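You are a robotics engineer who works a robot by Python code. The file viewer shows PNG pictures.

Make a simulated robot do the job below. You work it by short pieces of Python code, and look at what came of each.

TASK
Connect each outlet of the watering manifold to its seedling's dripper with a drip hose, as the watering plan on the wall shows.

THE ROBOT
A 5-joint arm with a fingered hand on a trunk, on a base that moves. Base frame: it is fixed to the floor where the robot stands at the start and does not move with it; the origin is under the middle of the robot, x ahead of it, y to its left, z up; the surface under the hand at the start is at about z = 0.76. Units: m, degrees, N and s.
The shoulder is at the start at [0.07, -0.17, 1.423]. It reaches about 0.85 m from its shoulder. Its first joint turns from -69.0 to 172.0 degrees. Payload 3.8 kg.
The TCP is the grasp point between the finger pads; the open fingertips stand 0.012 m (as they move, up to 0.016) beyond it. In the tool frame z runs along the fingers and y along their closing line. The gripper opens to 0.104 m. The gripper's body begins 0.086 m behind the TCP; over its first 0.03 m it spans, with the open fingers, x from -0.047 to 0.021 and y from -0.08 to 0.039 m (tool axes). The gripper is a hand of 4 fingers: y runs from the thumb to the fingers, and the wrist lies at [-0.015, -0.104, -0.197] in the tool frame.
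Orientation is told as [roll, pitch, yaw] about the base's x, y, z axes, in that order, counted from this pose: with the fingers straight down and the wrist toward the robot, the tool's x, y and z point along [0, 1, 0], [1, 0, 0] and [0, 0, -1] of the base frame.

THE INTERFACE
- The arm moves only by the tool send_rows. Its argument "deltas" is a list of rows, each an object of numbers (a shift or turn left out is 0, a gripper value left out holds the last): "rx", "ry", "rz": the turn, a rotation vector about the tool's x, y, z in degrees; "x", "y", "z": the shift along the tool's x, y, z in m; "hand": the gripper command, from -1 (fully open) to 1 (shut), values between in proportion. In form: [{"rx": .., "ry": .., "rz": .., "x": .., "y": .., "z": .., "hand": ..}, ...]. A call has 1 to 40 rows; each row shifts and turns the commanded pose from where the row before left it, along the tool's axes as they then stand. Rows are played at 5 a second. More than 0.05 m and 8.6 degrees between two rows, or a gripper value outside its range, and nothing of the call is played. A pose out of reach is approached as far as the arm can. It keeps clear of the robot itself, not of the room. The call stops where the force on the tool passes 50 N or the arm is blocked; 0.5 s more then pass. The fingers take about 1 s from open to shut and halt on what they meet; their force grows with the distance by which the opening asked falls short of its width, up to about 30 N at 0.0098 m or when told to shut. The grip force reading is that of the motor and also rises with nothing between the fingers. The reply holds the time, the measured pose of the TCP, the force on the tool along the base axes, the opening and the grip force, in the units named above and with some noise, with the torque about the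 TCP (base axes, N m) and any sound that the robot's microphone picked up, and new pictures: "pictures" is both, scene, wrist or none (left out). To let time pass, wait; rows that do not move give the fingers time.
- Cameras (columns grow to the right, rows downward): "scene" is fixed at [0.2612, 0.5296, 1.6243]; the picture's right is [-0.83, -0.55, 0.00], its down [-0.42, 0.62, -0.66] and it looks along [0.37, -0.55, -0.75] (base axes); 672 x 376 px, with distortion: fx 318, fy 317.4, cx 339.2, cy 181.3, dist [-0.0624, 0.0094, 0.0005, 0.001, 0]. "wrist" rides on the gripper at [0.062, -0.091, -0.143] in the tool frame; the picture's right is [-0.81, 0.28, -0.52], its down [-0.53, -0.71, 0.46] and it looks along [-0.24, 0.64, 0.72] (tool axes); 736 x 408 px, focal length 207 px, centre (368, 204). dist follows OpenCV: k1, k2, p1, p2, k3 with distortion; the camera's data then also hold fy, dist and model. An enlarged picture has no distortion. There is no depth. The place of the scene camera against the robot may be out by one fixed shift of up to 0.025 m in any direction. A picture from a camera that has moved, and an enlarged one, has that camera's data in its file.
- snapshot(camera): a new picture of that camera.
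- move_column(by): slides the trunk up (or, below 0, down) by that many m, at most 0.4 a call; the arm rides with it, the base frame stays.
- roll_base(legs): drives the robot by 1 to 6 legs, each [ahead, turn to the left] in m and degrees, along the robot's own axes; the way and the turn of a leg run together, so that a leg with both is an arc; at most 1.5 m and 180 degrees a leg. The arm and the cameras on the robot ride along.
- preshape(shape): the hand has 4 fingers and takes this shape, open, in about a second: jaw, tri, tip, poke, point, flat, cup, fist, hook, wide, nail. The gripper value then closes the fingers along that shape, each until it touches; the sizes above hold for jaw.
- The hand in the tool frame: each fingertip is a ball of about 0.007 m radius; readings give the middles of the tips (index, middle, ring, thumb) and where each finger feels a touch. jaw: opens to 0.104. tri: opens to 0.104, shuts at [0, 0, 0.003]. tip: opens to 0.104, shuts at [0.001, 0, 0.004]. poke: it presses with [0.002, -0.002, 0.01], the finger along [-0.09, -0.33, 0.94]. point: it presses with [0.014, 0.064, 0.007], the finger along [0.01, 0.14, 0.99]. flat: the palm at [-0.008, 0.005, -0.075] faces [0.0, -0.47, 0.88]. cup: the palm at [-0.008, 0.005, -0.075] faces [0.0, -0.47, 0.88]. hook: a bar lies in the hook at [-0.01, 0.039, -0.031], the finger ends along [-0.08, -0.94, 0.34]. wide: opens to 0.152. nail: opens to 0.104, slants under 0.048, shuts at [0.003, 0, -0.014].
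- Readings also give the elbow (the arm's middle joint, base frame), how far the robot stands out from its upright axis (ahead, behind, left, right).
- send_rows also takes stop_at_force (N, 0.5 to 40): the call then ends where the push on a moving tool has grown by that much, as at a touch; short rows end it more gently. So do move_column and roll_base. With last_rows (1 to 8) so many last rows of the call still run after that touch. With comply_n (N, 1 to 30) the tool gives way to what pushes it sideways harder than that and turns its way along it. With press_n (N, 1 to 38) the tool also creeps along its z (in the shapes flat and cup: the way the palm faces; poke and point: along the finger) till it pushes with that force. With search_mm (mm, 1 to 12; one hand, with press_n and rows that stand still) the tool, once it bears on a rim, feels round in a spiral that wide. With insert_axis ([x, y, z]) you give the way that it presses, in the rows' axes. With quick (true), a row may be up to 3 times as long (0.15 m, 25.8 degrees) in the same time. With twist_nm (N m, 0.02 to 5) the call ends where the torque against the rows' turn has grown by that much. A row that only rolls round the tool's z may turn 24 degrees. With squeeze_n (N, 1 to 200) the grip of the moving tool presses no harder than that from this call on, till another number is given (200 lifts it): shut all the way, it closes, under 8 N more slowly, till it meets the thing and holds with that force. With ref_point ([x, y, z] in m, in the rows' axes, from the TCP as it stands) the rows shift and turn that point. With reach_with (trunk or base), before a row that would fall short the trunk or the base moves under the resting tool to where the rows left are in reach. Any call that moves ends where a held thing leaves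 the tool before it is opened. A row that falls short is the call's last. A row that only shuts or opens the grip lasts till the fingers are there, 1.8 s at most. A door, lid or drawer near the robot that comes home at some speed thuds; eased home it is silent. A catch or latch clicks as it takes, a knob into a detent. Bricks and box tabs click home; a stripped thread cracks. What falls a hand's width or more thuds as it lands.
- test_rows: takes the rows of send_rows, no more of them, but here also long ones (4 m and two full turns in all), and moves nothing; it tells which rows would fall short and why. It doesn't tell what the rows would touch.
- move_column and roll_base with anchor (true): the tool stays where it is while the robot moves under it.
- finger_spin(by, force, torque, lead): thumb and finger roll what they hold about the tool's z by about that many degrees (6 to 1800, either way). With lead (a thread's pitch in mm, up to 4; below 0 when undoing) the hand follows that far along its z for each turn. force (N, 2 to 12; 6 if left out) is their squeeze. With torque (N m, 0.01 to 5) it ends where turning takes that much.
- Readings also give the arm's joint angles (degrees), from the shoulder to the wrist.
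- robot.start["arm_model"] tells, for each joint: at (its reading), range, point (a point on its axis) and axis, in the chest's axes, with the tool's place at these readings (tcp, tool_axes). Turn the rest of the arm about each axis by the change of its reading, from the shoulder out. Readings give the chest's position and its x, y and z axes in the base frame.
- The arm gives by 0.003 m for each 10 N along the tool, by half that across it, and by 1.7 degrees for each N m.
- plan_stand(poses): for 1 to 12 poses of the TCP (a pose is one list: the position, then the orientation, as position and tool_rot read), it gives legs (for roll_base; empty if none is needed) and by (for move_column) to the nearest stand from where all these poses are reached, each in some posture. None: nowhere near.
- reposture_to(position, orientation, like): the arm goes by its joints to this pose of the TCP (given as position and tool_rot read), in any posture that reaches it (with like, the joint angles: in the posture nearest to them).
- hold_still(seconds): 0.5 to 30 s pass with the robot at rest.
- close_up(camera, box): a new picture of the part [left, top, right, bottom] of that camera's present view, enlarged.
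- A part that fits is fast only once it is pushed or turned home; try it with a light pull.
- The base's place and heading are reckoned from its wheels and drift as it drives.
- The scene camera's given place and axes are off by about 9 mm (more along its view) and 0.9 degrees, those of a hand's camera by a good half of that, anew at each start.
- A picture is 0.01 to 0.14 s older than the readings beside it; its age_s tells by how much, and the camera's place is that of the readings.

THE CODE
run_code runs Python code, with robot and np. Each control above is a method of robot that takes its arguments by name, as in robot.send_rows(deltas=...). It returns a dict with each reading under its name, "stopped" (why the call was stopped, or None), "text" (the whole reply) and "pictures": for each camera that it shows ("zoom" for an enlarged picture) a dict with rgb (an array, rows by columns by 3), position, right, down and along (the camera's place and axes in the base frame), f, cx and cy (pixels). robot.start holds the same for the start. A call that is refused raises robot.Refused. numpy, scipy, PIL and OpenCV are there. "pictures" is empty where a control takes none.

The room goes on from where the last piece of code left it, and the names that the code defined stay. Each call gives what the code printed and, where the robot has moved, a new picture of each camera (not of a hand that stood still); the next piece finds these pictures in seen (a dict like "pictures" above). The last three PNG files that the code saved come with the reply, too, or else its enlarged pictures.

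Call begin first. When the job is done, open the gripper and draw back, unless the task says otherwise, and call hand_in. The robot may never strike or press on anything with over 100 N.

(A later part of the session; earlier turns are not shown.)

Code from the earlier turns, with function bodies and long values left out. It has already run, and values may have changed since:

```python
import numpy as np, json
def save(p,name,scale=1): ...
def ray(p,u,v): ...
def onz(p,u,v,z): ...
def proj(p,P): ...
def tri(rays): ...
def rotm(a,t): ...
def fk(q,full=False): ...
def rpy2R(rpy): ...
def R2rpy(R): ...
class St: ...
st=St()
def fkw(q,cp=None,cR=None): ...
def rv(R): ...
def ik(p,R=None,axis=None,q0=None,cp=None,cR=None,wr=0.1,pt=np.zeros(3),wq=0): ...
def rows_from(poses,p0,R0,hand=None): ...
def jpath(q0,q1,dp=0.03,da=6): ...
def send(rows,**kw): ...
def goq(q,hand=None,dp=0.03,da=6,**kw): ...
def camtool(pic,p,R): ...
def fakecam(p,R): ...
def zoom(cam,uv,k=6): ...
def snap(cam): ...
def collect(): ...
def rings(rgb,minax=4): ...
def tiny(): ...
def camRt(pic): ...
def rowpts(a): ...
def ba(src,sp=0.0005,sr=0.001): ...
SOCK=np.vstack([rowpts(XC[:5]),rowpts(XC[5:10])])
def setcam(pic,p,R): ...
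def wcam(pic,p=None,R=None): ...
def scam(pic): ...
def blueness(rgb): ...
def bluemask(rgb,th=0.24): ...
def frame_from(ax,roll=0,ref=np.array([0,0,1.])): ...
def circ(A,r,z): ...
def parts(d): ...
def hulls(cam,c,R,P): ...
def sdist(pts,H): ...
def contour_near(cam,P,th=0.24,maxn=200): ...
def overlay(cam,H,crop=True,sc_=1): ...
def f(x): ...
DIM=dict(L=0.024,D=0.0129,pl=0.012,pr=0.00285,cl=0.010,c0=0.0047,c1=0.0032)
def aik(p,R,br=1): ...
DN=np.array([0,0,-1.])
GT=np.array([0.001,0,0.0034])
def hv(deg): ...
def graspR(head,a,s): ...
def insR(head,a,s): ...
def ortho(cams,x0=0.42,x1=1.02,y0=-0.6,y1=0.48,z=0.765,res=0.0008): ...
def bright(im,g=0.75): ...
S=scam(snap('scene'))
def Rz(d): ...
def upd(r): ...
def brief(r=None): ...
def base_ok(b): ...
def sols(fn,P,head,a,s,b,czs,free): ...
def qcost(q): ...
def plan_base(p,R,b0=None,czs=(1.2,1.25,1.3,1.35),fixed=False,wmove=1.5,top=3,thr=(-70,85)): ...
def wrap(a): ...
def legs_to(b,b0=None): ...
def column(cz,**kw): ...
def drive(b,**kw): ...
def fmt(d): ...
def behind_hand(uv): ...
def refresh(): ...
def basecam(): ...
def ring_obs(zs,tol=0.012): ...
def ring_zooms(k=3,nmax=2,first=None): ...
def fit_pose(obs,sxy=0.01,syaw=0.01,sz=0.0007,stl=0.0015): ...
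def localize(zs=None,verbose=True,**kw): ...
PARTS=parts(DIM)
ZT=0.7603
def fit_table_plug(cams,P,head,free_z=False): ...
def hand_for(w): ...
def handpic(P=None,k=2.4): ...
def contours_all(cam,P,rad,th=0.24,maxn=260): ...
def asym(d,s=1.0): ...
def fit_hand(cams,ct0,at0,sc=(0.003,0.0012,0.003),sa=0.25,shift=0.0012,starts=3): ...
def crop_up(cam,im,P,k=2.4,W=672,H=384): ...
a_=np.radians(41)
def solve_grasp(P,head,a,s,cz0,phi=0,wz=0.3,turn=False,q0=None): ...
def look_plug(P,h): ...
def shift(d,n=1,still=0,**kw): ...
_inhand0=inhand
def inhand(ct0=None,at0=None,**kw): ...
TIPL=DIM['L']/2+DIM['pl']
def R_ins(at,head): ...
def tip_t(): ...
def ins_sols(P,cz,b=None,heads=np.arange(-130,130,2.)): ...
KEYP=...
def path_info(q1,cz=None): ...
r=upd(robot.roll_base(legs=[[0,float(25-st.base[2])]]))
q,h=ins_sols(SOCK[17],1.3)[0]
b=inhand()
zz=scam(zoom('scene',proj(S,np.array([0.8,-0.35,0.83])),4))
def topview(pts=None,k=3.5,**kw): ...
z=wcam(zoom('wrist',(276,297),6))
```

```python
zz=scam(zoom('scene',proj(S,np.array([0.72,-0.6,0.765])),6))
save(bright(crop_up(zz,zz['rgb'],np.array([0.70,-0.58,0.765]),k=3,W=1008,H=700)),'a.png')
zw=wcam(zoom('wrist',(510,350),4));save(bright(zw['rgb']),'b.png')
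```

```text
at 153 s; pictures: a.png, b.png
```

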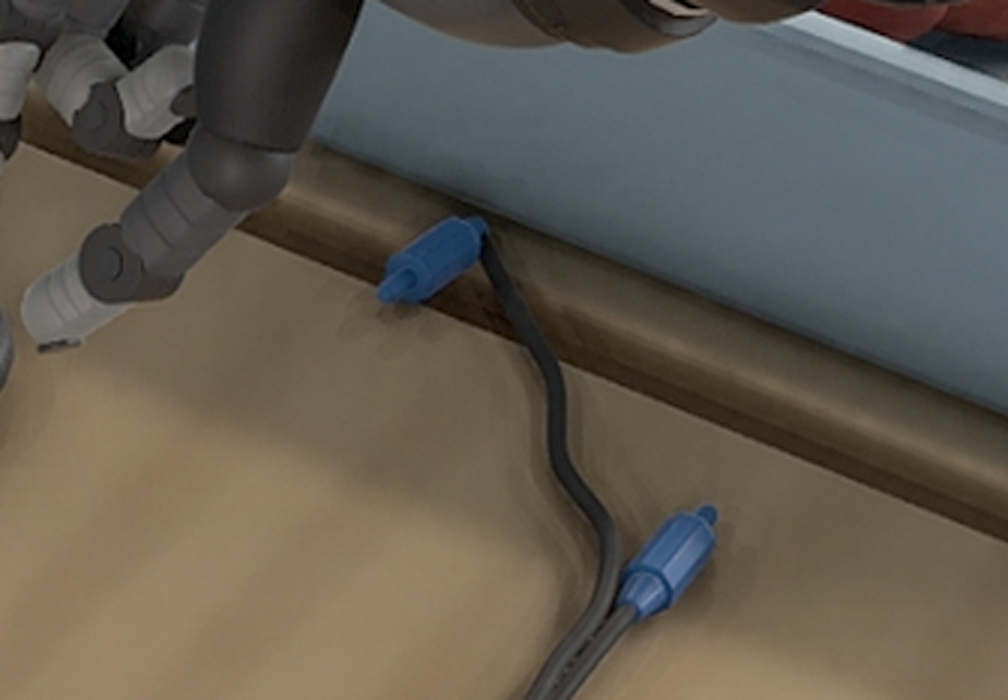

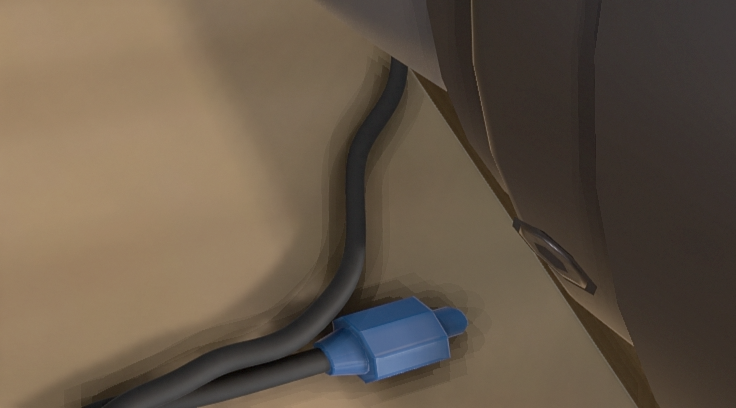

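```python
P=np.array([0.765,-0.266,0.769])
z=wcam(zoom('wrist',proj(basecam(),P),5));z2_=scam(zoom('scene',proj(S,P),6))
c,h,R,res=fit_table_plug([z,z2_],P,15,True);print(c,h,R[:,2],res)
w=wcam(snap('wrist'))
for uv in [(284,314),(292,326),(304,342),(330,367),(360,391)]: print(uv,onz(w,*uv,0.764))
for name,uv in (('man near right top',(266,289)),('man far right top',(268,252))): print(name,onz(w,*uv,0.796))
print('tab',onz(z,*proj(z,c),0.76))
for hd in (0,10,20,30):
    R=graspR(hd+90,0,1);print(hd,plan_base(np.array([0.728,-0.277,0.775]),R,fixed=True,czs=(1.2,1.25,1.3),top=2))
save(bright(np.hstack([overlay(z,hulls(z,c,frame_from(np.array([np.cos(np.radians(h)),np.sin(np.radians(h)),0])),PARTS))[:384,32:704],crop_up(z2_,z2_['rgb'],P)])),'a.png')
```

```text
[ 0.7686 -0.2594  0.7716] 27.083781766589944 [0.88   0.45   0.1522] 0.4643243560845036
(284, 314) [ 0.7455 -0.271   0.764 ]
(292, 326) [ 0.7294 -0.2819  0.764 ]
(304, 342) [ 0.7094 -0.2967  0.764 ]
(330, 367) [ 0.6802 -0.3251  0.764 ]
(360, 391) [ 0.6545 -0.3542  0.764 ]
man near right top [ 0.7653 -0.2535  0.796 ]
man far right top [ 0.8219 -0.2475  0.796 ]
tab [ 0.7748 -0.2565  0.76  ]
0 [(0.91, array([ 0.1202, -0.203 , 20.9418]), 1.3, array([  9.4934,  13.7353,  84.6357, -59.6392,  22.9027])), (1.53, array([ 0.1202, -0.203 , 18.3558]), 1.25, array([ 11.9257,  11.9032,  92.2303, -69.039 ,  19.593 ]))]
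10 [(1.55, array([ 0.1202, -0.203 ,  3.1852]), 1.3, array([ 20.5819,  -4.26  ,  71.0169, -54.8387,  -6.6326])), (1.94, array([ 0.1202, -0.203 ,  4.0415]), 1.25, array([ 20.3004,  -3.7348,  81.5983, -65.0795,  -5.8285]))]
20 []
30 []
at 153 s; pictures: a.png
```

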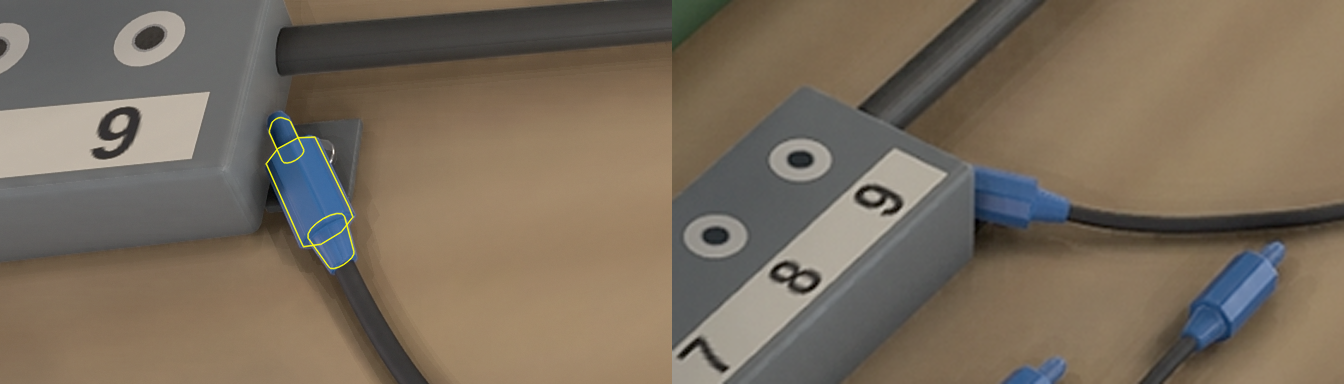

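```python
def turn(d):
    if abs(d)>0.3:
        r=upd(robot.roll_base(legs=[[0,float(d)]]))
        if r['stopped']: print('BASE STOP',r['stopped'])
PH=np.array([0.735,-0.278,0.772])
q,cz,e=solve_grasp(PH,90,0,1,1.3,turn=True);print(q,cz,fmt(e));turn(e['turn'])
q,cz,e=solve_grasp(PH,90,0,1,1.3);path_info(q)
goq(q,hand=hand_for(0.001));refresh();localize()
g=st.p+st.R@GT;shift(np.r_[(PH-g)[:2],0]);column(st.cp[2]-(g[2]-0.782));refresh();a=handpic(st.p)
r=column(st.cp[2]-0.018,stop_at_force=2);print(r['stopped'],st.p+st.R@GT,r.get('touch'))
upd(robot.move_column(by=-0.001));refresh();print(st.F,st.p+st.R@GT,st.r.get('touch'))
save(np.vstack([a,handpic(st.p)]),'a.png')
```

```text
[  8.8929  16.4587  84.5391 -60.1021  27.7244] 1.3000000010935815 {'pos': 0.0, 'phi': -0.0, 'skew': -0.0, 'a': -0.0, 'turn': -1.3698}
path n 9 minz [0.879 1.032 0.928 0.969 0.954 1.057] maxx 0.780 tcp [[0.73, -0.38, 0.91], [0.73, -0.36, 0.9], [0.74, -0.34, 0.89], [0.74, -0.31, 0.89], [0.73, -0.28, 0.89]]
loc rings [1, 2, 3, 4, 5, 6, 7, 8, 12, 13, 14, 15, 16] d(mm) [ 1.1 -0.6 -0.8] deg [ 0.01  0.04 -0.12] res 0.55 Twb [ 0.0014  0.0016 -0.2361]
the force on the tool changed by as much as was asked; the commanded pose is now the measured one [ 0.7358 -0.2792  0.7712] None
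[-0.1299  0.0305  2.15  ] [ 0.7356 -0.2791  0.7709] None
at 162 s; pictures: scene, wrist, a.png
```

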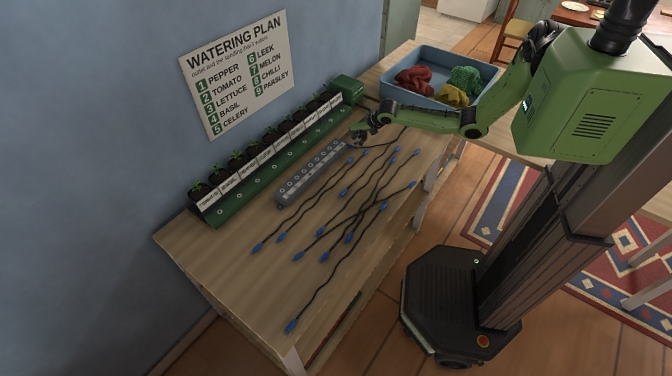

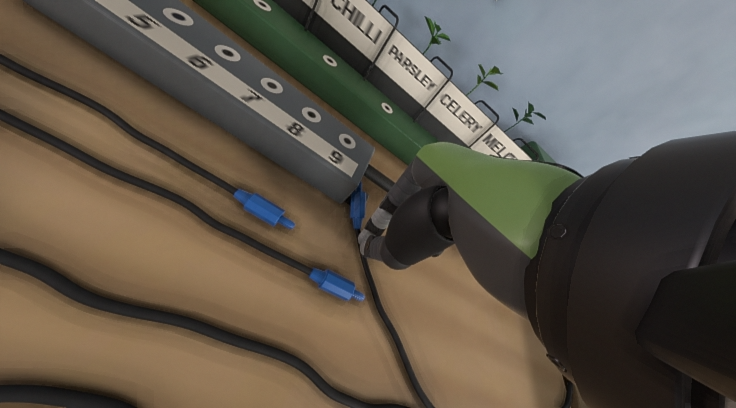

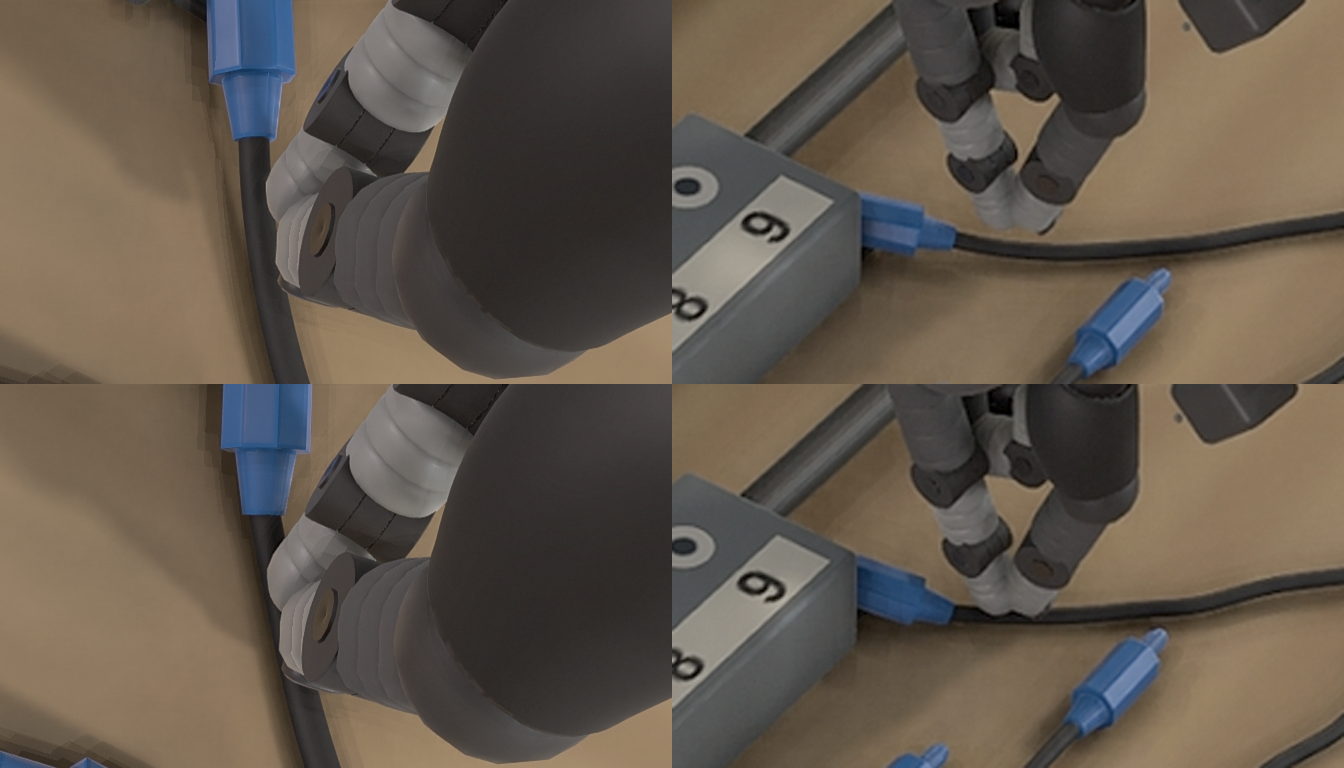

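```python
r=shift([-0.022,-0.012,0],n=6,press_n=2.5);print(r['stopped'],st.F,st.p)
r=shift([-0.008,-0.04,0],n=8,press_n=2.5);print(r['stopped'],st.F,st.p)
a=handpic(st.p)
upd(robot.move_column(by=0.11));refresh()
save(np.vstack([a]),'a.png');save(topview(pts=[(0.7,-0.4,.76)],k=3,x0=0.5,x1=0.95,y0=-0.7,y1=-0.1,res=0.0008),'b.png')
```

```text
None [0.5012 0.2979 2.2   ] [ 0.7139 -0.2905  0.7747]
None [0.6016 0.3975 1.7   ] [ 0.7059 -0.3321  0.7746]
at 168 s; pictures: scene, wrist, a.png, b.png
```

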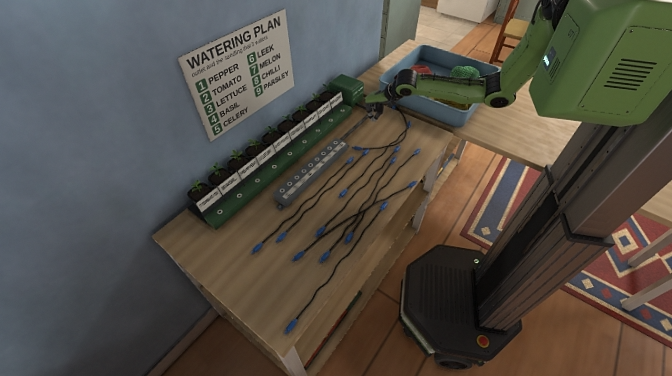

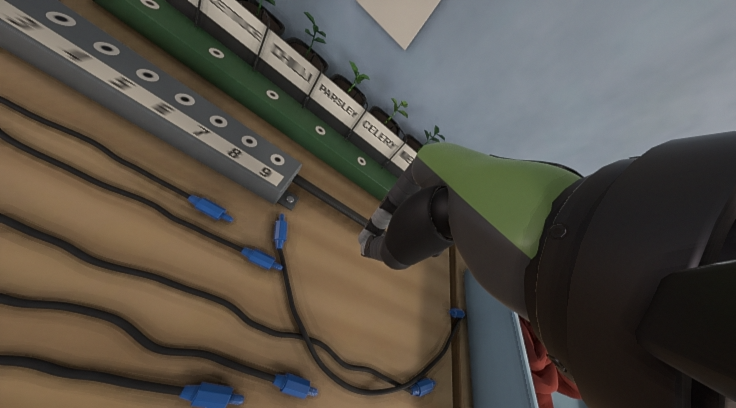

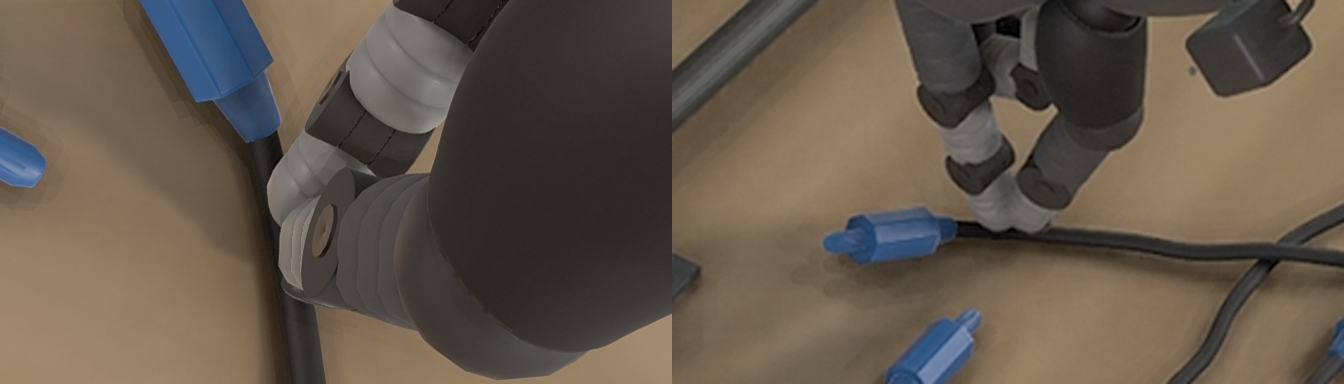

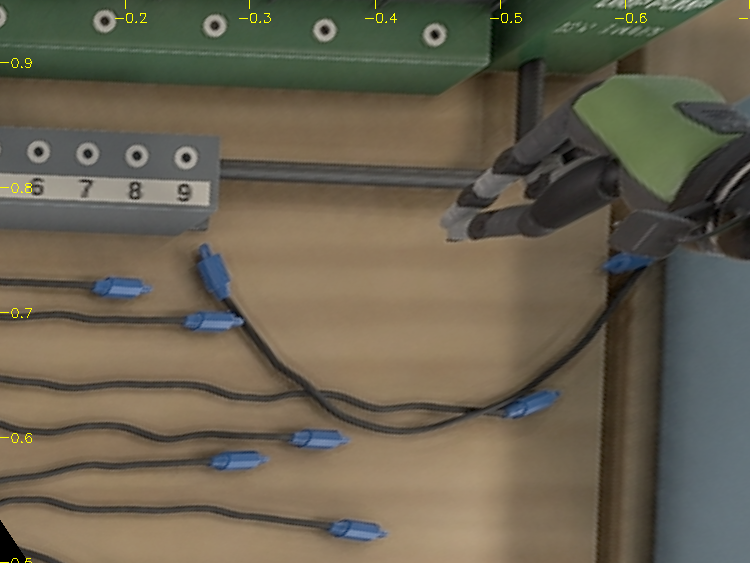

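```python
z=wcam(zoom('wrist',(455,320),6));z3=wcam(zoom('wrist',(275,240),6))
P=np.array([0.735,-0.6,0.768]);z2_=scam(zoom('scene',proj(S,P),6))
cw=contour_near(z,P).mean(0);cs=contour_near(z2_,P).mean(0);print(tri([ray(z,*cw),ray(z2_,*cs)]))
save(bright(np.vstack([np.hstack([z['rgb'][:384,32:704],crop_up(z2_,z2_['rgb'],P,k=3)]),np.hstack([z3['rgb'][:384,32:704],np.zeros((384,672,3),np.uint8)])]),0.65),'a.png')
```

```text
(array([ 0.7485, -0.6214,  0.751 ]), [0.000983600003730454, 0.000983600003730487])
at 168 s; pictures: a.png
```

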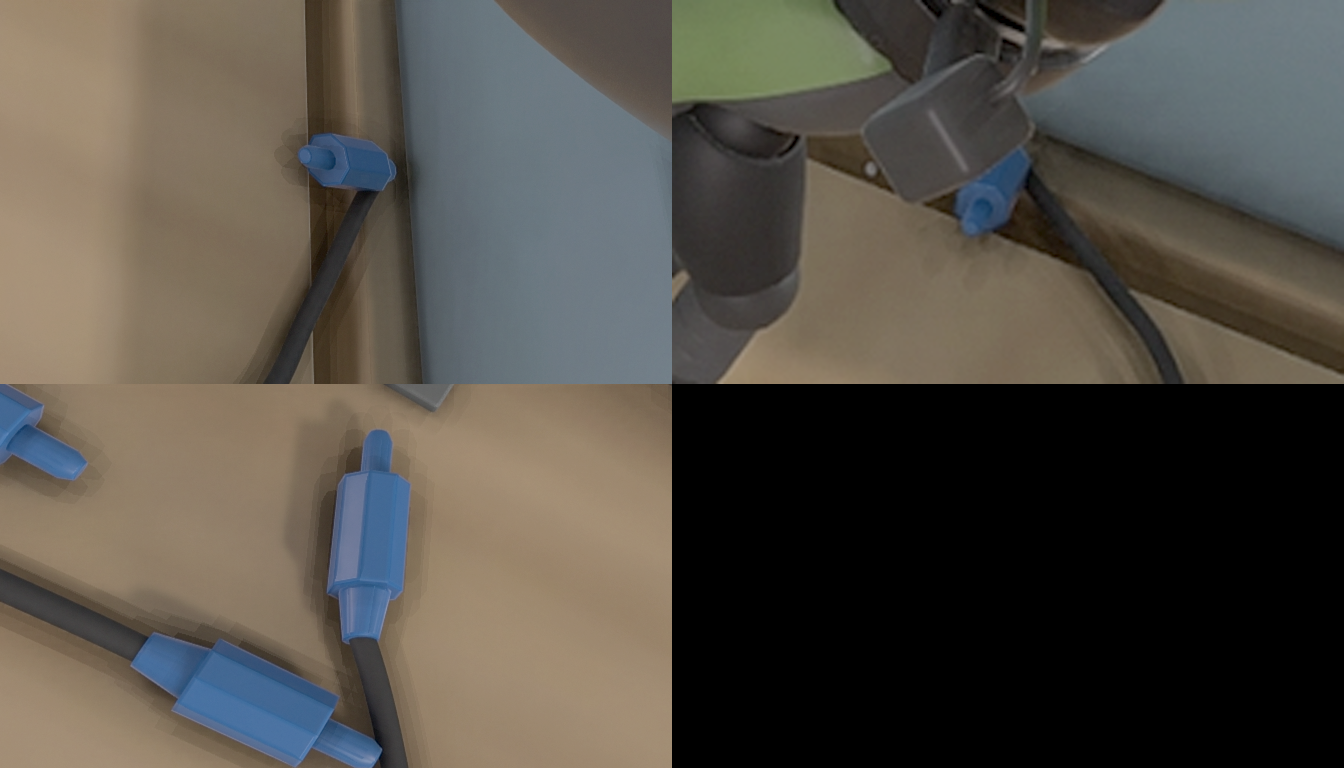

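```python
def hover(P,h,a,s,phi=0.5,H=0.11,w=0.025,fixed=True,czs=(1.22,1.27,1.32),pick=0):
    R=graspR(h,a,s);c=plan_base(P-R@GT,R,fixed=fixed,czs=czs,top=3)
    if not c: raise RuntimeError('no stand')
    o=c[pick];print('stand',o)
    if st.p[2]<0.9: column(min(1.485,st.cp[2]+0.91-st.p[2]))
    if np.linalg.norm(o[1][:2]-st.base[:2])>0.012: drive(o[1])
    q,cz,e=solve_grasp(P,h,a,s,o[2],phi=phi,turn=True,q0=o[3])
    if abs(e['turn'])>1: turn(e['turn'])
    q,cz,e=solve_grasp(P,h,a,s,o[2],phi=phi,q0=q);print(q.round(1),round(cz,3),fmt(e))
    safe_goq(q,cz+H,hand=hand_for(w));refresh();return q,cz
def safe_goq(q,cz,zmin=0.865,**kw):
    K=np.array([p+KEYP@R.T for p,R in jpath(st.q,np.array(q,float))])
    low=K[...,2].min();end=K[-1,:,2].min()+cz-st.cp[2]
    need=max(st.cp[2]+min(zmin,max(end,K[0,:,2].min()))-low,min(cz,1.485))
    if need>1.487: raise RuntimeError('path too low %.3f'%low)
    if K[...,0].max()>0.975: raise RuntimeError('path too far %.3f'%K[...,0].max())
    if need>st.cp[2]+0.001: column(need)
    r=goq(q,**kw)
    if r['stopped']: raise RuntimeError(r['stopped'])
    column(cz)
def touch_down(PG,z0=0.013,F=5,step=0.0012,n=8,bias=0.0008):
    g=st.p+st.R@GT;shift(np.r_[(PG-g)[:2]+bias*st.R[:2,1],0]);column(st.cp[2]-(g[2]-ZT-z0-0.012));refresh()
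    g=st.p+st.R@GT
    if np.linalg.norm((PG-g)[:2]+bias*st.R[:2,1])>0.0018: shift(np.r_[(PG-g)[:2]+bias*st.R[:2,1],0])
    r=column(st.cp[2]-0.02,stop_at_force=1.5)
    for k in range(n):
        upd(robot.move_column(by=-step));refresh();g=st.p+st.R@GT
        if st.F[2]>F: break
    print('down',((g-[*PG[:2],ZT])*1e3).round(1),st.F.round(1),st.r.get('touch'))
PD=np.array([0.651,-0.047,ZT+0.008])
R=graspR(91,0,1);print(plan_base(PD-R@GT,R,czs=(1.22,1.27,1.32),top=5));print(plan_base(PD-R@GT,R,czs=(1.22,1.27,1.32),fixed=True))
tiny()
```

```text
[(2.49, array([-0.0208, -0.0191, 27.7772]), 1.32, array([ 18.9383,  16.2596,  65.2805, -50.8637,  26.1075])), (2.54, array([-0.0191,  0.0208, 19.0037]), 1.32, array([ 23.4519,  10.9642,  60.3505, -48.3951,  16.86  ])), (2.57, array([ 0.0408,  0.0183, 22.6741]), 1.32, array([  9.2558,  14.2082,  79.9524, -54.8995,  23.7381])), (2.6, array([-0.0225, -0.0591, 35.7658]), 1.32, array([ 15.3624,  20.8514,  68.1397, -52.7662,  34.7725])), (2.72, array([ 0.0425,  0.0583, 11.6578]), 1.32, array([ 15.0846,   6.8645,  73.9916, -52.6957,  11.0555]))]
[(3.07, array([ 0.1199, -0.2032, 76.1979]), 1.32, array([-28.4427,  42.7712, 101.3487, -70.3152,  97.1913]))]
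at 168 s; pictures: t.png
```

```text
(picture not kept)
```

```python
q,cz=hover(PD,91,0,1,czs=(1.34,));localize();c,h=look_plug(PD,91)
PG=np.array([c[0],c[1],ZT+0.008]);touch_down(PG,z0=0.009,F=4)
r=send([{'hand':1.0},{},{}],squeeze_n=10);print(r['width'],r['gripper_force'],st.F,st.tips[[0,3]].tolist(),r.get('touch'))
upd(robot.move_column(by=0.012));refresh()
a=inhand(np.array([0,0,0.005]),np.array([1.,0,0]))
for sq in (22,40):
    r=send([{'hand':1.0},{},{},{}],squeeze_n=sq);print(st.tips[[0,3]].tolist(),r.get('touch'))
    if r['stopped']: break
    b=inhand()
save(np.vstack([a,b]),'a.png')
```

```text
stand (2.89, array([ 0.1199, -0.2032, 80.9389]), 1.34, array([-33.0328,  44.0642,  97.5651, -66.0001, 104.3488]))
[-31.9  43.1  96.3 -66.2 105. ] 1.345 {'pos': 0.0, 'phi': 0.2659, 'skew': 0.1474, 'a': 0.4759, 'turn': -0.0}
loc rings [0, 1, 2, 3, 4, 9, 10, 11, 12, 13] d(mm) [ 1.  -4.4  0.5] deg [ 0.11 -0.02 -0.41] res 0.13 Twb [ 0.0028  0.0019 -0.6427]
plug [ 0.6503 -0.043   0.7667] head 87.3 res 0.32
down [0.7 1.  9.7] [ 0.7 -1.   4.6] [[0.0033, 0.02, 0.0121], None, None, None]
0.0084 9.9 [ 1.6287 -0.1283  5.79  ] [[0.0011, 0.0114, 0.0044], [0.0001, -0.0121, 0.0033]] [[0.0016, 0.0086, 0.0072], None, None, [-0.0002, -0.007, 0.0027]]
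inhand ct [ 1.5 -1.4  4.1] a -0.2 skew 1.2 sh [-1.1  0.4] inl 0.66 out 0.00 [495, 127] w 0.0082 g 9.7
[[0.0014, 0.0099, 0.0049], [-0.0002, -0.0099, 0.0023]] [[0.0014, 0.0071, 0.0038], None, None, [-0.0004, -0.0072, 0.003]]
inhand ct [0.7 0.6 6.5] a 1.3 skew 1.2 sh [-0.3 -0. ] inl 0.71 out 0.00 [480, 126] w 0.0073 g 21.9
[[0.0014, 0.0099, 0.0049], [0.0002, -0.0102, 0.0022]] [[0.0009, 0.007, 0.003], None, None, [-0.0006, -0.0059, 0.0016]]
inhand ct [0.9 0.5 5.5] a 1.4 skew 1.0 sh [-0.4  0.2] inl 0.71 out 0.00 [473, 128] w 0.0056 g 29.7
at 189 s; pictures: scene, wrist, a.png
```

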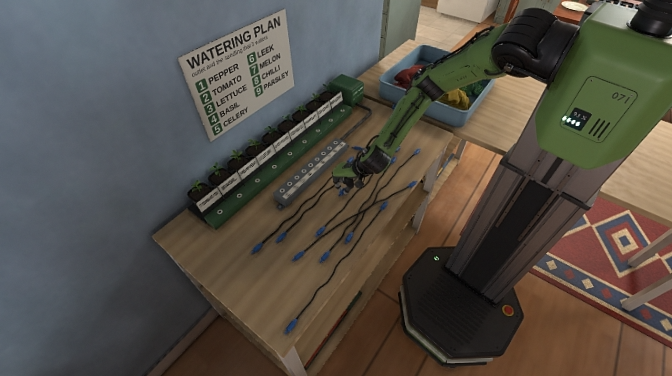

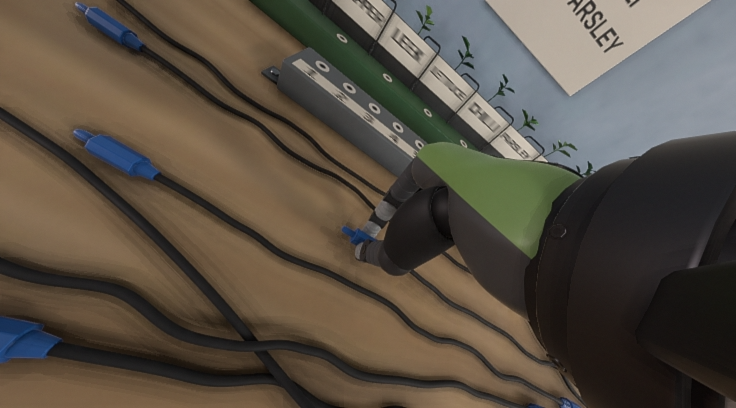

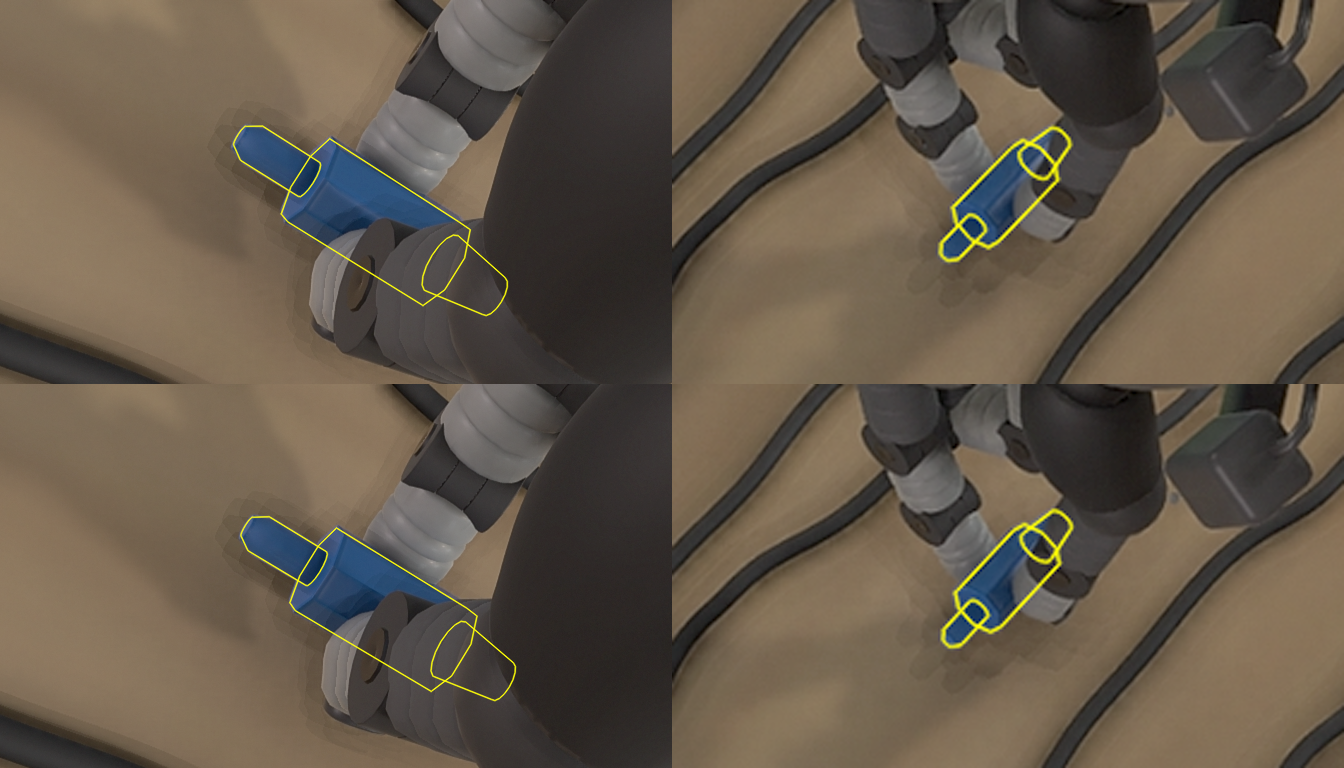

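```python
def tilt_sols(P,a,s,cz,b=None,heads=np.arange(-180,180,2.)):
    b=st.base if b is None else b
    Z=Rz(b[2]);R=graspR(heads,a+0*heads,s);p=P-R@GT
    q,g,ok=aik((p-np.r_[b[:2],cz])@Z,Z.T@R)
    ok&=(q[:,2]>15)&(np.abs(q[:,3])<95)&(q[:,1]>-18)&(q[:,1]<80)
    return [(q[j]+(q[j+1]-q[j])*g[j]/(g[j]-g[j+1]),heads[j]+2*g[j]/(g[j]-g[j+1])) for j in np.where((g[:-1]*g[1:]<=0)&ok[:-1]&ok[1:])[0]]
for cz in (1.25,1.3,1.345,1.4):
    for a in (0,25,48): print(cz,a,[(q.round().tolist(),round(h)) for q,h in tilt_sols(PG,a,1,cz)])
tiny()
```

```text
1.25 0 []
1.25 25 [([-36.0, 49.0, 115.0, -92.0, 156.0], 48), ([-56.0, 76.0, 75.0, 36.0, 89.0], 171)]
1.25 48 [([-45.0, 61.0, 63.0, 49.0, 109.0], 148)]
1.3 0 [([-46.0, 58.0, 105.0, -51.0, 102.0], 115), ([-54.0, 69.0, 89.0, 5.0, 65.0], 175)]
1.3 25 [([-50.0, 63.0, 78.0, 19.0, 94.0], 149)]
1.3 48 [([-39.0, 51.0, 60.0, 41.0, 107.0], 135)]
1.345 0 [([-27.0, 40.0, 95.0, -74.0, 107.0], 81), ([-43.0, 52.0, 91.0, -23.0, 75.0], 141)]
1.345 25 [([-43.0, 52.0, 76.0, 8.0, 94.0], 134)]
1.345 48 [([-33.0, 44.0, 53.0, 38.0, 105.0], 126)]
1.4 0 [([-10.0, 31.0, 73.0, -84.0, 123.0], 47), ([-33.0, 41.0, 79.0, -22.0, 67.0], 134)]
1.4 25 [([-33.0, 41.0, 66.0, 5.0, 90.0], 123)]
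1.4 48 [([-21.0, 35.0, 36.0, 40.0, 101.0], 117)]
at 189 s; pictures: t.png
```

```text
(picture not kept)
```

```python
r=send([{'hand':1.0},{},{}],squeeze_n=12);print(r['width'],r['gripper_force'])
upd(robot.move_column(by=0.03));brief();print(R2rpy(st.R))
r=upd(robot.roll_base(legs=[[0,-14]],anchor=True));brief();print(R2rpy(st.R));print(r['text'][-400:])
for cz in (1.3,1.345): print(cz,[(q.round().tolist(),round(h)) for q,h in tilt_sols(PG,48,1,cz)])
tiny()
```

```text
0.0076 12.8
t 190.6 p [ 0.6509 -0.0436  0.8125] q [-30.3  42.3  96.4 -67.7 103.6] F [-0.1  0.5 -0.4] w 0.0072 g 11.8 base [ 0.121 -0.203 80.319] cz 1.384 stop None
[ 0.3     0.4    -1.6427]
t 192.1 p [ 0.651  -0.0417  0.8122] q [-28.1  41.2  96.2 -68.1 100.4] F [-1.1 -0.9  0. ] w 0.0077 g 12.0 base [ 0.12  -0.203 78.796] cz 1.384 stop None
[ 0.1     0.9    -1.3427]
, -, -, [0.0004, -0.007, 0.003]]
joint angles: [-28.1, 41.2, 0.0, 96.2, 0.0, -68.1, 100.4]
elbow: [0.5007, -0.2977, 1.1439]
trunk travel left (down, up): [-0.837, 0.103]
robot x, y, heading: [0.1186, -0.2014, 79.5]
stands out: [0.32, 0.272, 0.309, 0.537]
chest position: [0.1199, -0.2039, 1.3838]
chest axes: [[0.1833, 0.9831, 0.0], [-0.9831, 0.1833, 0.0003], [0.0003, -0.0001, 1.0]]
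cut short: leg 1
1.3 [([-39.0, 51.0, 62.0, 38.0, 108.0], 133)]
1.345 [([-32.0, 43.0, 55.0, 35.0, 105.0], 124)]
at 192 s; pictures: scene, wrist, t.png
```

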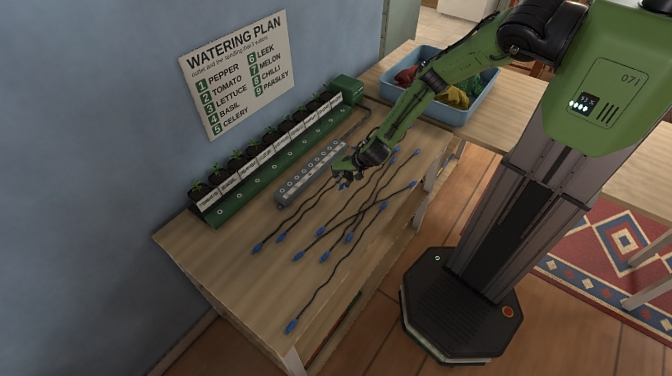

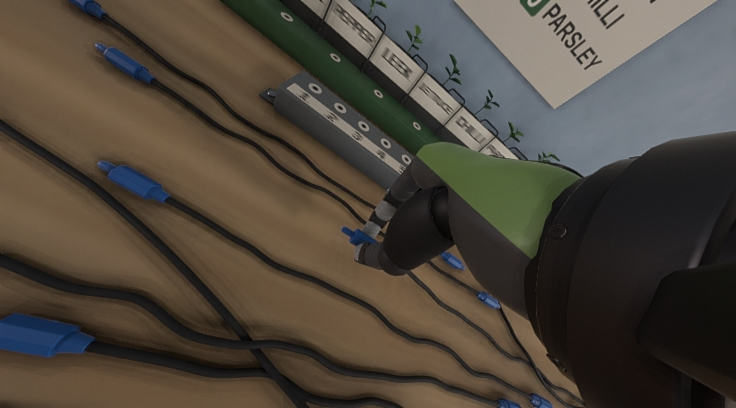

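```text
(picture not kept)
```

```python
def carry(q1,dth=0,step=5,dp=0.02,da=5,**kw):
    q0=st.q.copy();q1=np.array(q1,float);n=max(1,int(np.ceil(abs(dth)/step)));th0=st.base[2]
    if abs(dth)<0.3: r=goq(q1,dp=dp,da=da,**kw);return r
    for k in range(n+1):
        t=min(1,(k+0.5)/n)
        r=goq(q0+(q1-q0)*t,dp=dp,da=da,**kw)
        if r['stopped']: raise RuntimeError(r['stopped'])
        if k<n: turn(th0+dth*(k+1)/n-st.base[2])
    return r
PT_=PG+[0,0.02,0]
b=np.r_[st.base[:2],66.]
(q,h),=tilt_sols(PT_,48,1,1.345,b);print(q,h)
carry(q,66-st.base[2]);brief();refresh()
a=inhand()
r=send([{'hand':1.0},{},{}],squeeze_n=5);print(r['width'],r['gripper_force'])
g=st.p+st.R@GT;print(g)
r=column(st.cp[2]-(g[2]-ZT-0.006),stop_at_force=3);print(r['stopped'],r.get('touch'),st.p+st.R@GT);refresh()
b=inhand(at0=np.array([np.cos(a_),0,np.sin(a_)]))
save(np.vstack([a,b]),'a.png')
```

```text
[-23.698   35.0465  73.3144   5.9611 100.0161] 104.13747362092494
t 199.2 p [ 0.6497 -0.0265  0.8093] q [-23.6  34.9  73.3   5.9  99.7] F [0.1 0.7 0.3] w 0.0077 g 12.0 base [ 0.12  -0.204 65.874] cz 1.384 stop None
inhand ct [0.8 0.  6.2] a 3.8 skew 1.4 sh [-0.3 -0.2] inl 0.66 out 0.00 [499, 68] w 0.0077 g 12.7
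0.0084 4.9
[ 0.6492 -0.0236  0.8077]
the force on the tool changed by as much as was asked; the commanded pose is now the measured one [[0.0006, 0.0059, 0.0037], None, None, [-0.0009, -0.0077, 0.0047]] [ 0.6492 -0.0225  0.7702]
inhand ct [ 1.2 -0.6  5.7] a 45.9 skew -2.2 sh [-1.  1.] inl 0.52 out 0.00 [279, 138] w 0.0042 g 3.2
at 204 s; pictures: scene, wrist, a.png
```

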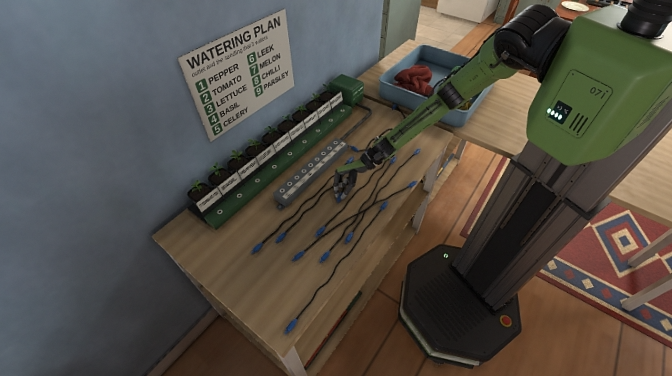

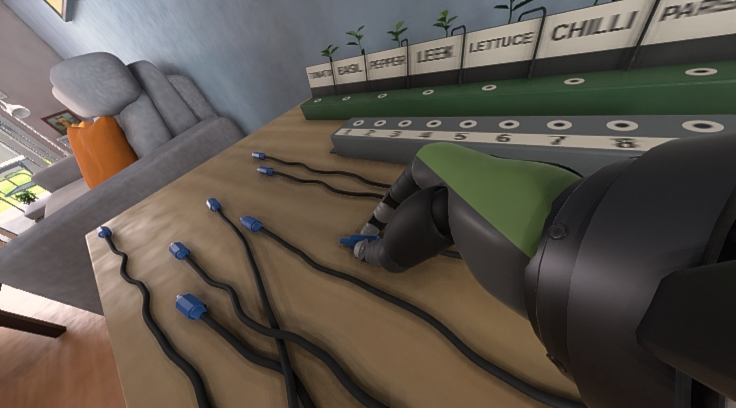

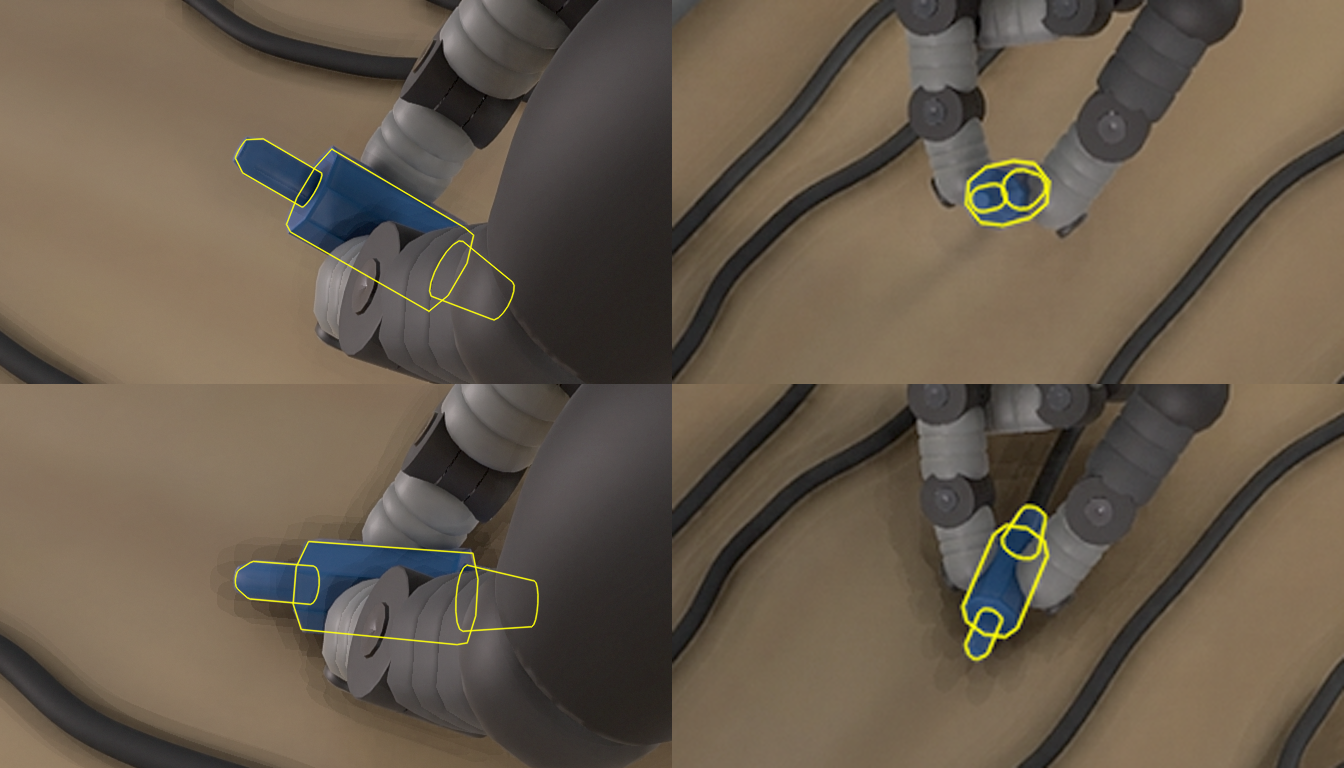

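```python
print(st.tips[[0,3]].tolist())
upd(robot.move_column(by=0.012));refresh();print(st.tips[[0,3]].tolist(),st.r.get('touch'));a=inhand()
for sq in (12,22,40):
    r=send([{'hand':1.0},{},{},{}],squeeze_n=sq);print(st.tips[[0,3]].tolist(),r.get('touch'))
    if r['stopped']: break
    b=inhand()
save(np.vstack([a,b]),'a.png')
```

```text
[[0.0009, 0.0079, 0.0042], [0.0016, -0.0104, 0.0035]]
[[0.0009, 0.0079, 0.0042], [-0.0014, -0.0103, 0.0039]] [[0.0009, 0.0062, 0.0035], None, None, [-0.0004, -0.0072, 0.0031]]
inhand ct [ 0.3 -0.6  5.8] a 44.4 skew -6.7 sh [-0.9  1.6] inl 0.53 out 0.01 [303, 137] w 0.0039 g 3.0
[[0.0026, 0.0073, 0.003], [-0.0003, -0.0092, 0.0033]] [[0.002, 0.0062, 0.0037], None, None, [0.0012, -0.007, 0.0034]]
inhand ct [ 1.  -0.3  6.3] a 43.4 skew -5.2 sh [-0.5  1. ] inl 0.49 out 0.01 [287, 134] w 0.0035 g 11.2
[[0.0006, 0.0061, 0.0041], [0.0006, -0.0074, 0.0015]] [[0.0005, 0.0057, 0.0039], None, None, [0.0004, -0.0069, 0.0016]]
inhand ct [ 0.6 -0.   6.4] a 43.6 skew -5.8 sh [0.  0.9] inl 0.48 out 0.01 [518, 135] w 0.0025 g 22.6
[[0.0006, 0.0061, 0.0041], [0.0006, -0.0074, 0.0015]] [[0.0012, 0.0073, 0.0038], None, None, [0.0, -0.007, 0.0025]]
inhand ct [ 0.7 -0.   5.9] a 43.8 skew -6.6 sh [-0.1  1. ] inl 0.51 out 0.01 [498, 137] w 0.0019 g 30.5
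at 209 s; pictures: scene, wrist, a.png
```

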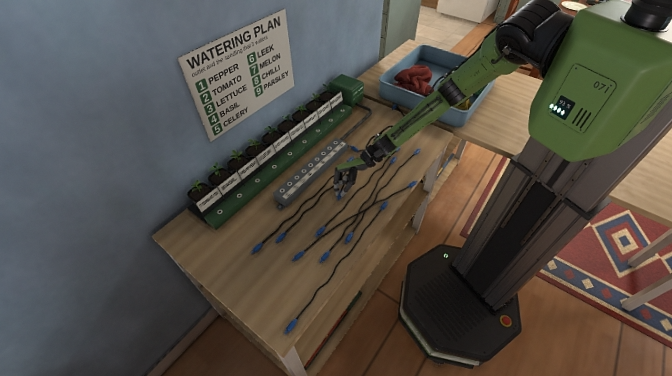

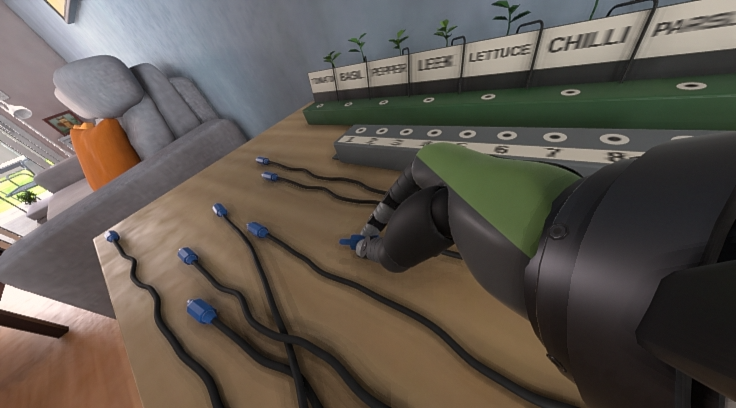

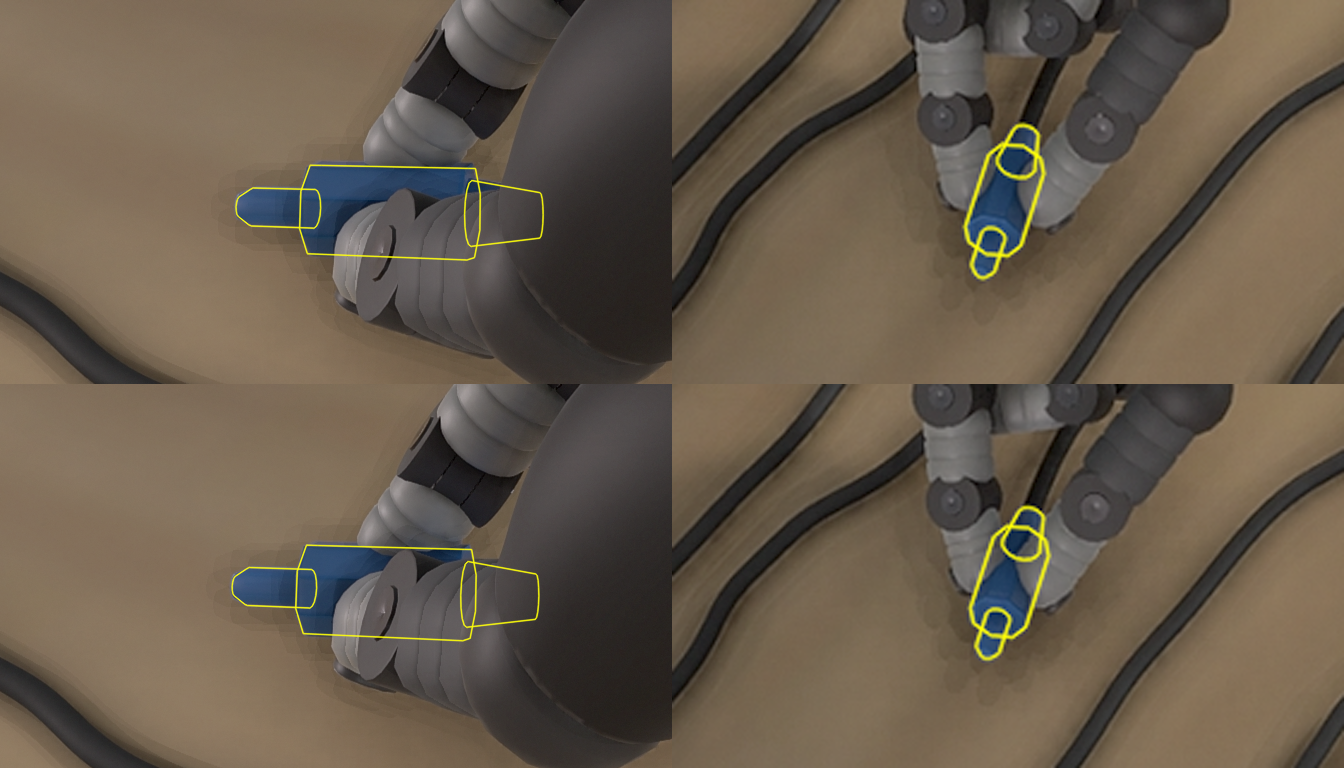

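```python
r=send([{'hand':1.0},{},{}],squeeze_n=15);print(st.tips[[0,3]].tolist(),r['gripper_force'])
def carry_info(q1,dth,cz=None,n=8):
    cz=st.cp[2] if cz is None else cz;out=[];low=9
    for t in np.linspace(0,1,n+1):
        p,R=fkw(st.q+(q1-st.q)*t,np.r_[st.cp[:2],cz],Rz(dth*t)@st.cR);out.append(p);low=min(low,(p+KEYP@R.T)[:,2].min())
    print('path',np.array(out).round(3).tolist(),'low %.3f'%low);return np.array(out),low
for th in (20,30,40,50):
    for cz in (1.25,1.3): print(th,cz,[(q.round().tolist(),round(h)) for q,h in ins_sols(SOCK[15],cz,np.r_[st.base[:2],th])])
q,h=ins_sols(SOCK[15],1.3,np.r_[st.base[:2],35])[0]
carry_info(q,35-st.base[2],1.44);tiny()
```

```text
[[0.0031, 0.0082, 0.0038], [0.0012, -0.0082, 0.0021]] 15.1
20 1.25 [([31.0, 10.0, 61.0, -31.0, -45.0], -32)]
20 1.3 [([33.0, 9.0, 47.0, -19.0, -46.0], -32)]
30 1.25 [([23.0, 22.0, 69.0, -34.0, -32.0], -33)]
30 1.3 [([24.0, 20.0, 58.0, -23.0, -34.0], -31)]
40 1.25 [([12.0, 35.0, 76.0, -35.0, -14.0], -33)]
40 1.3 [([13.0, 32.0, 65.0, -24.0, -18.0], -30)]
50 1.25 [([-6.0, 52.0, 79.0, -30.0, 9.0], -28)]
50 1.3 [([-3.0, 46.0, 68.0, -18.0, 1.0], -24)]
path [[0.652, -0.027, 0.865], [0.685, -0.038, 0.864], [0.719, -0.055, 0.866], [0.754, -0.076, 0.871], [0.788, -0.102, 0.881], [0.82, -0.132, 0.895], [0.851, -0.165, 0.914], [0.878, -0.202, 0.937], [0.903, -0.24, 0.965]] low 0.855
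at 210 s; pictures: scene, wrist, t.png
```

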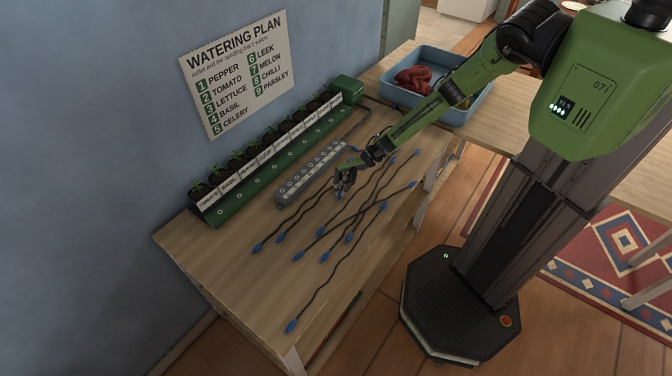

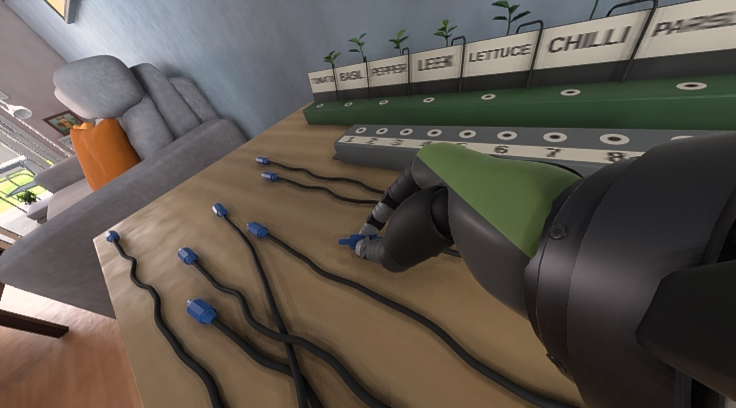

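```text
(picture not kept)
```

```python
for th in (45,55,66):
    for cz in (1.25,1.3,1.35): print(th,cz,[(q.round().tolist(),round(h)) for q,h in ins_sols(SOCK[4],cz,np.r_[st.base[:2],th])])
q,h=ins_sols(SOCK[4],1.34,np.r_[st.base[:2],55])[0]
column(1.41)
carry_info(q,55-st.base[2])
carry(q,55-st.base[2]);brief();refresh()
a=inhand()
zz=scam(zoom('scene',proj(S,np.array([0.72,-0.22,0.82])),3.5));save(a,'a.png');save(bright(zz['rgb']),'b.png',1.5)
```

```text
45 1.25 [([6.0, 24.0, 92.0, -41.0, -27.0], -15)]
45 1.3 [([6.0, 22.0, 82.0, -30.0, -29.0], -13)]
45 1.35 [([8.0, 20.0, 71.0, -20.0, -32.0], -12)]
55 1.25 [([-8.0, 42.0, 96.0, -36.0, -5.0], -10)]
55 1.3 [([-6.0, 37.0, 86.0, -25.0, -11.0], -7)]
55 1.35 [([-3.0, 33.0, 74.0, -15.0, -17.0], -6)]
66 1.25 [([-34.0, 70.0, 72.0, 31.0, 8.0], 37)]
66 1.3 [([-28.0, 59.0, 75.0, 13.0, 5.0], 22)]
66 1.35 [([-20.0, 48.0, 69.0, 6.0, -2.0], 11)]
path [[0.651, -0.026, 0.836], [0.666, -0.026, 0.836], [0.683, -0.028, 0.837], [0.702, -0.031, 0.841], [0.722, -0.036, 0.846], [0.743, -0.043, 0.855], [0.764, -0.05, 0.866], [0.786, -0.059, 0.881], [0.806, -0.068, 0.898]] low 0.827
t 221.4 p [ 0.8058 -0.0704  0.8985] q [ -4.5  33.8  77.4 -17.4 -15.5] F [-0.4 -0.2 -0.4] w 0.0029 g 15.0 base [ 0.12  -0.203 54.906] cz 1.413 stop None
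inhand ct [ 3.1 -0.8  6.4] a 32.6 skew -3.1 sh [-0.6  0.5] inl 0.51 out 0.01 [300, 32] w 0.0029 g 15.2
at 222 s; pictures: scene, wrist, a.png, b.png
```

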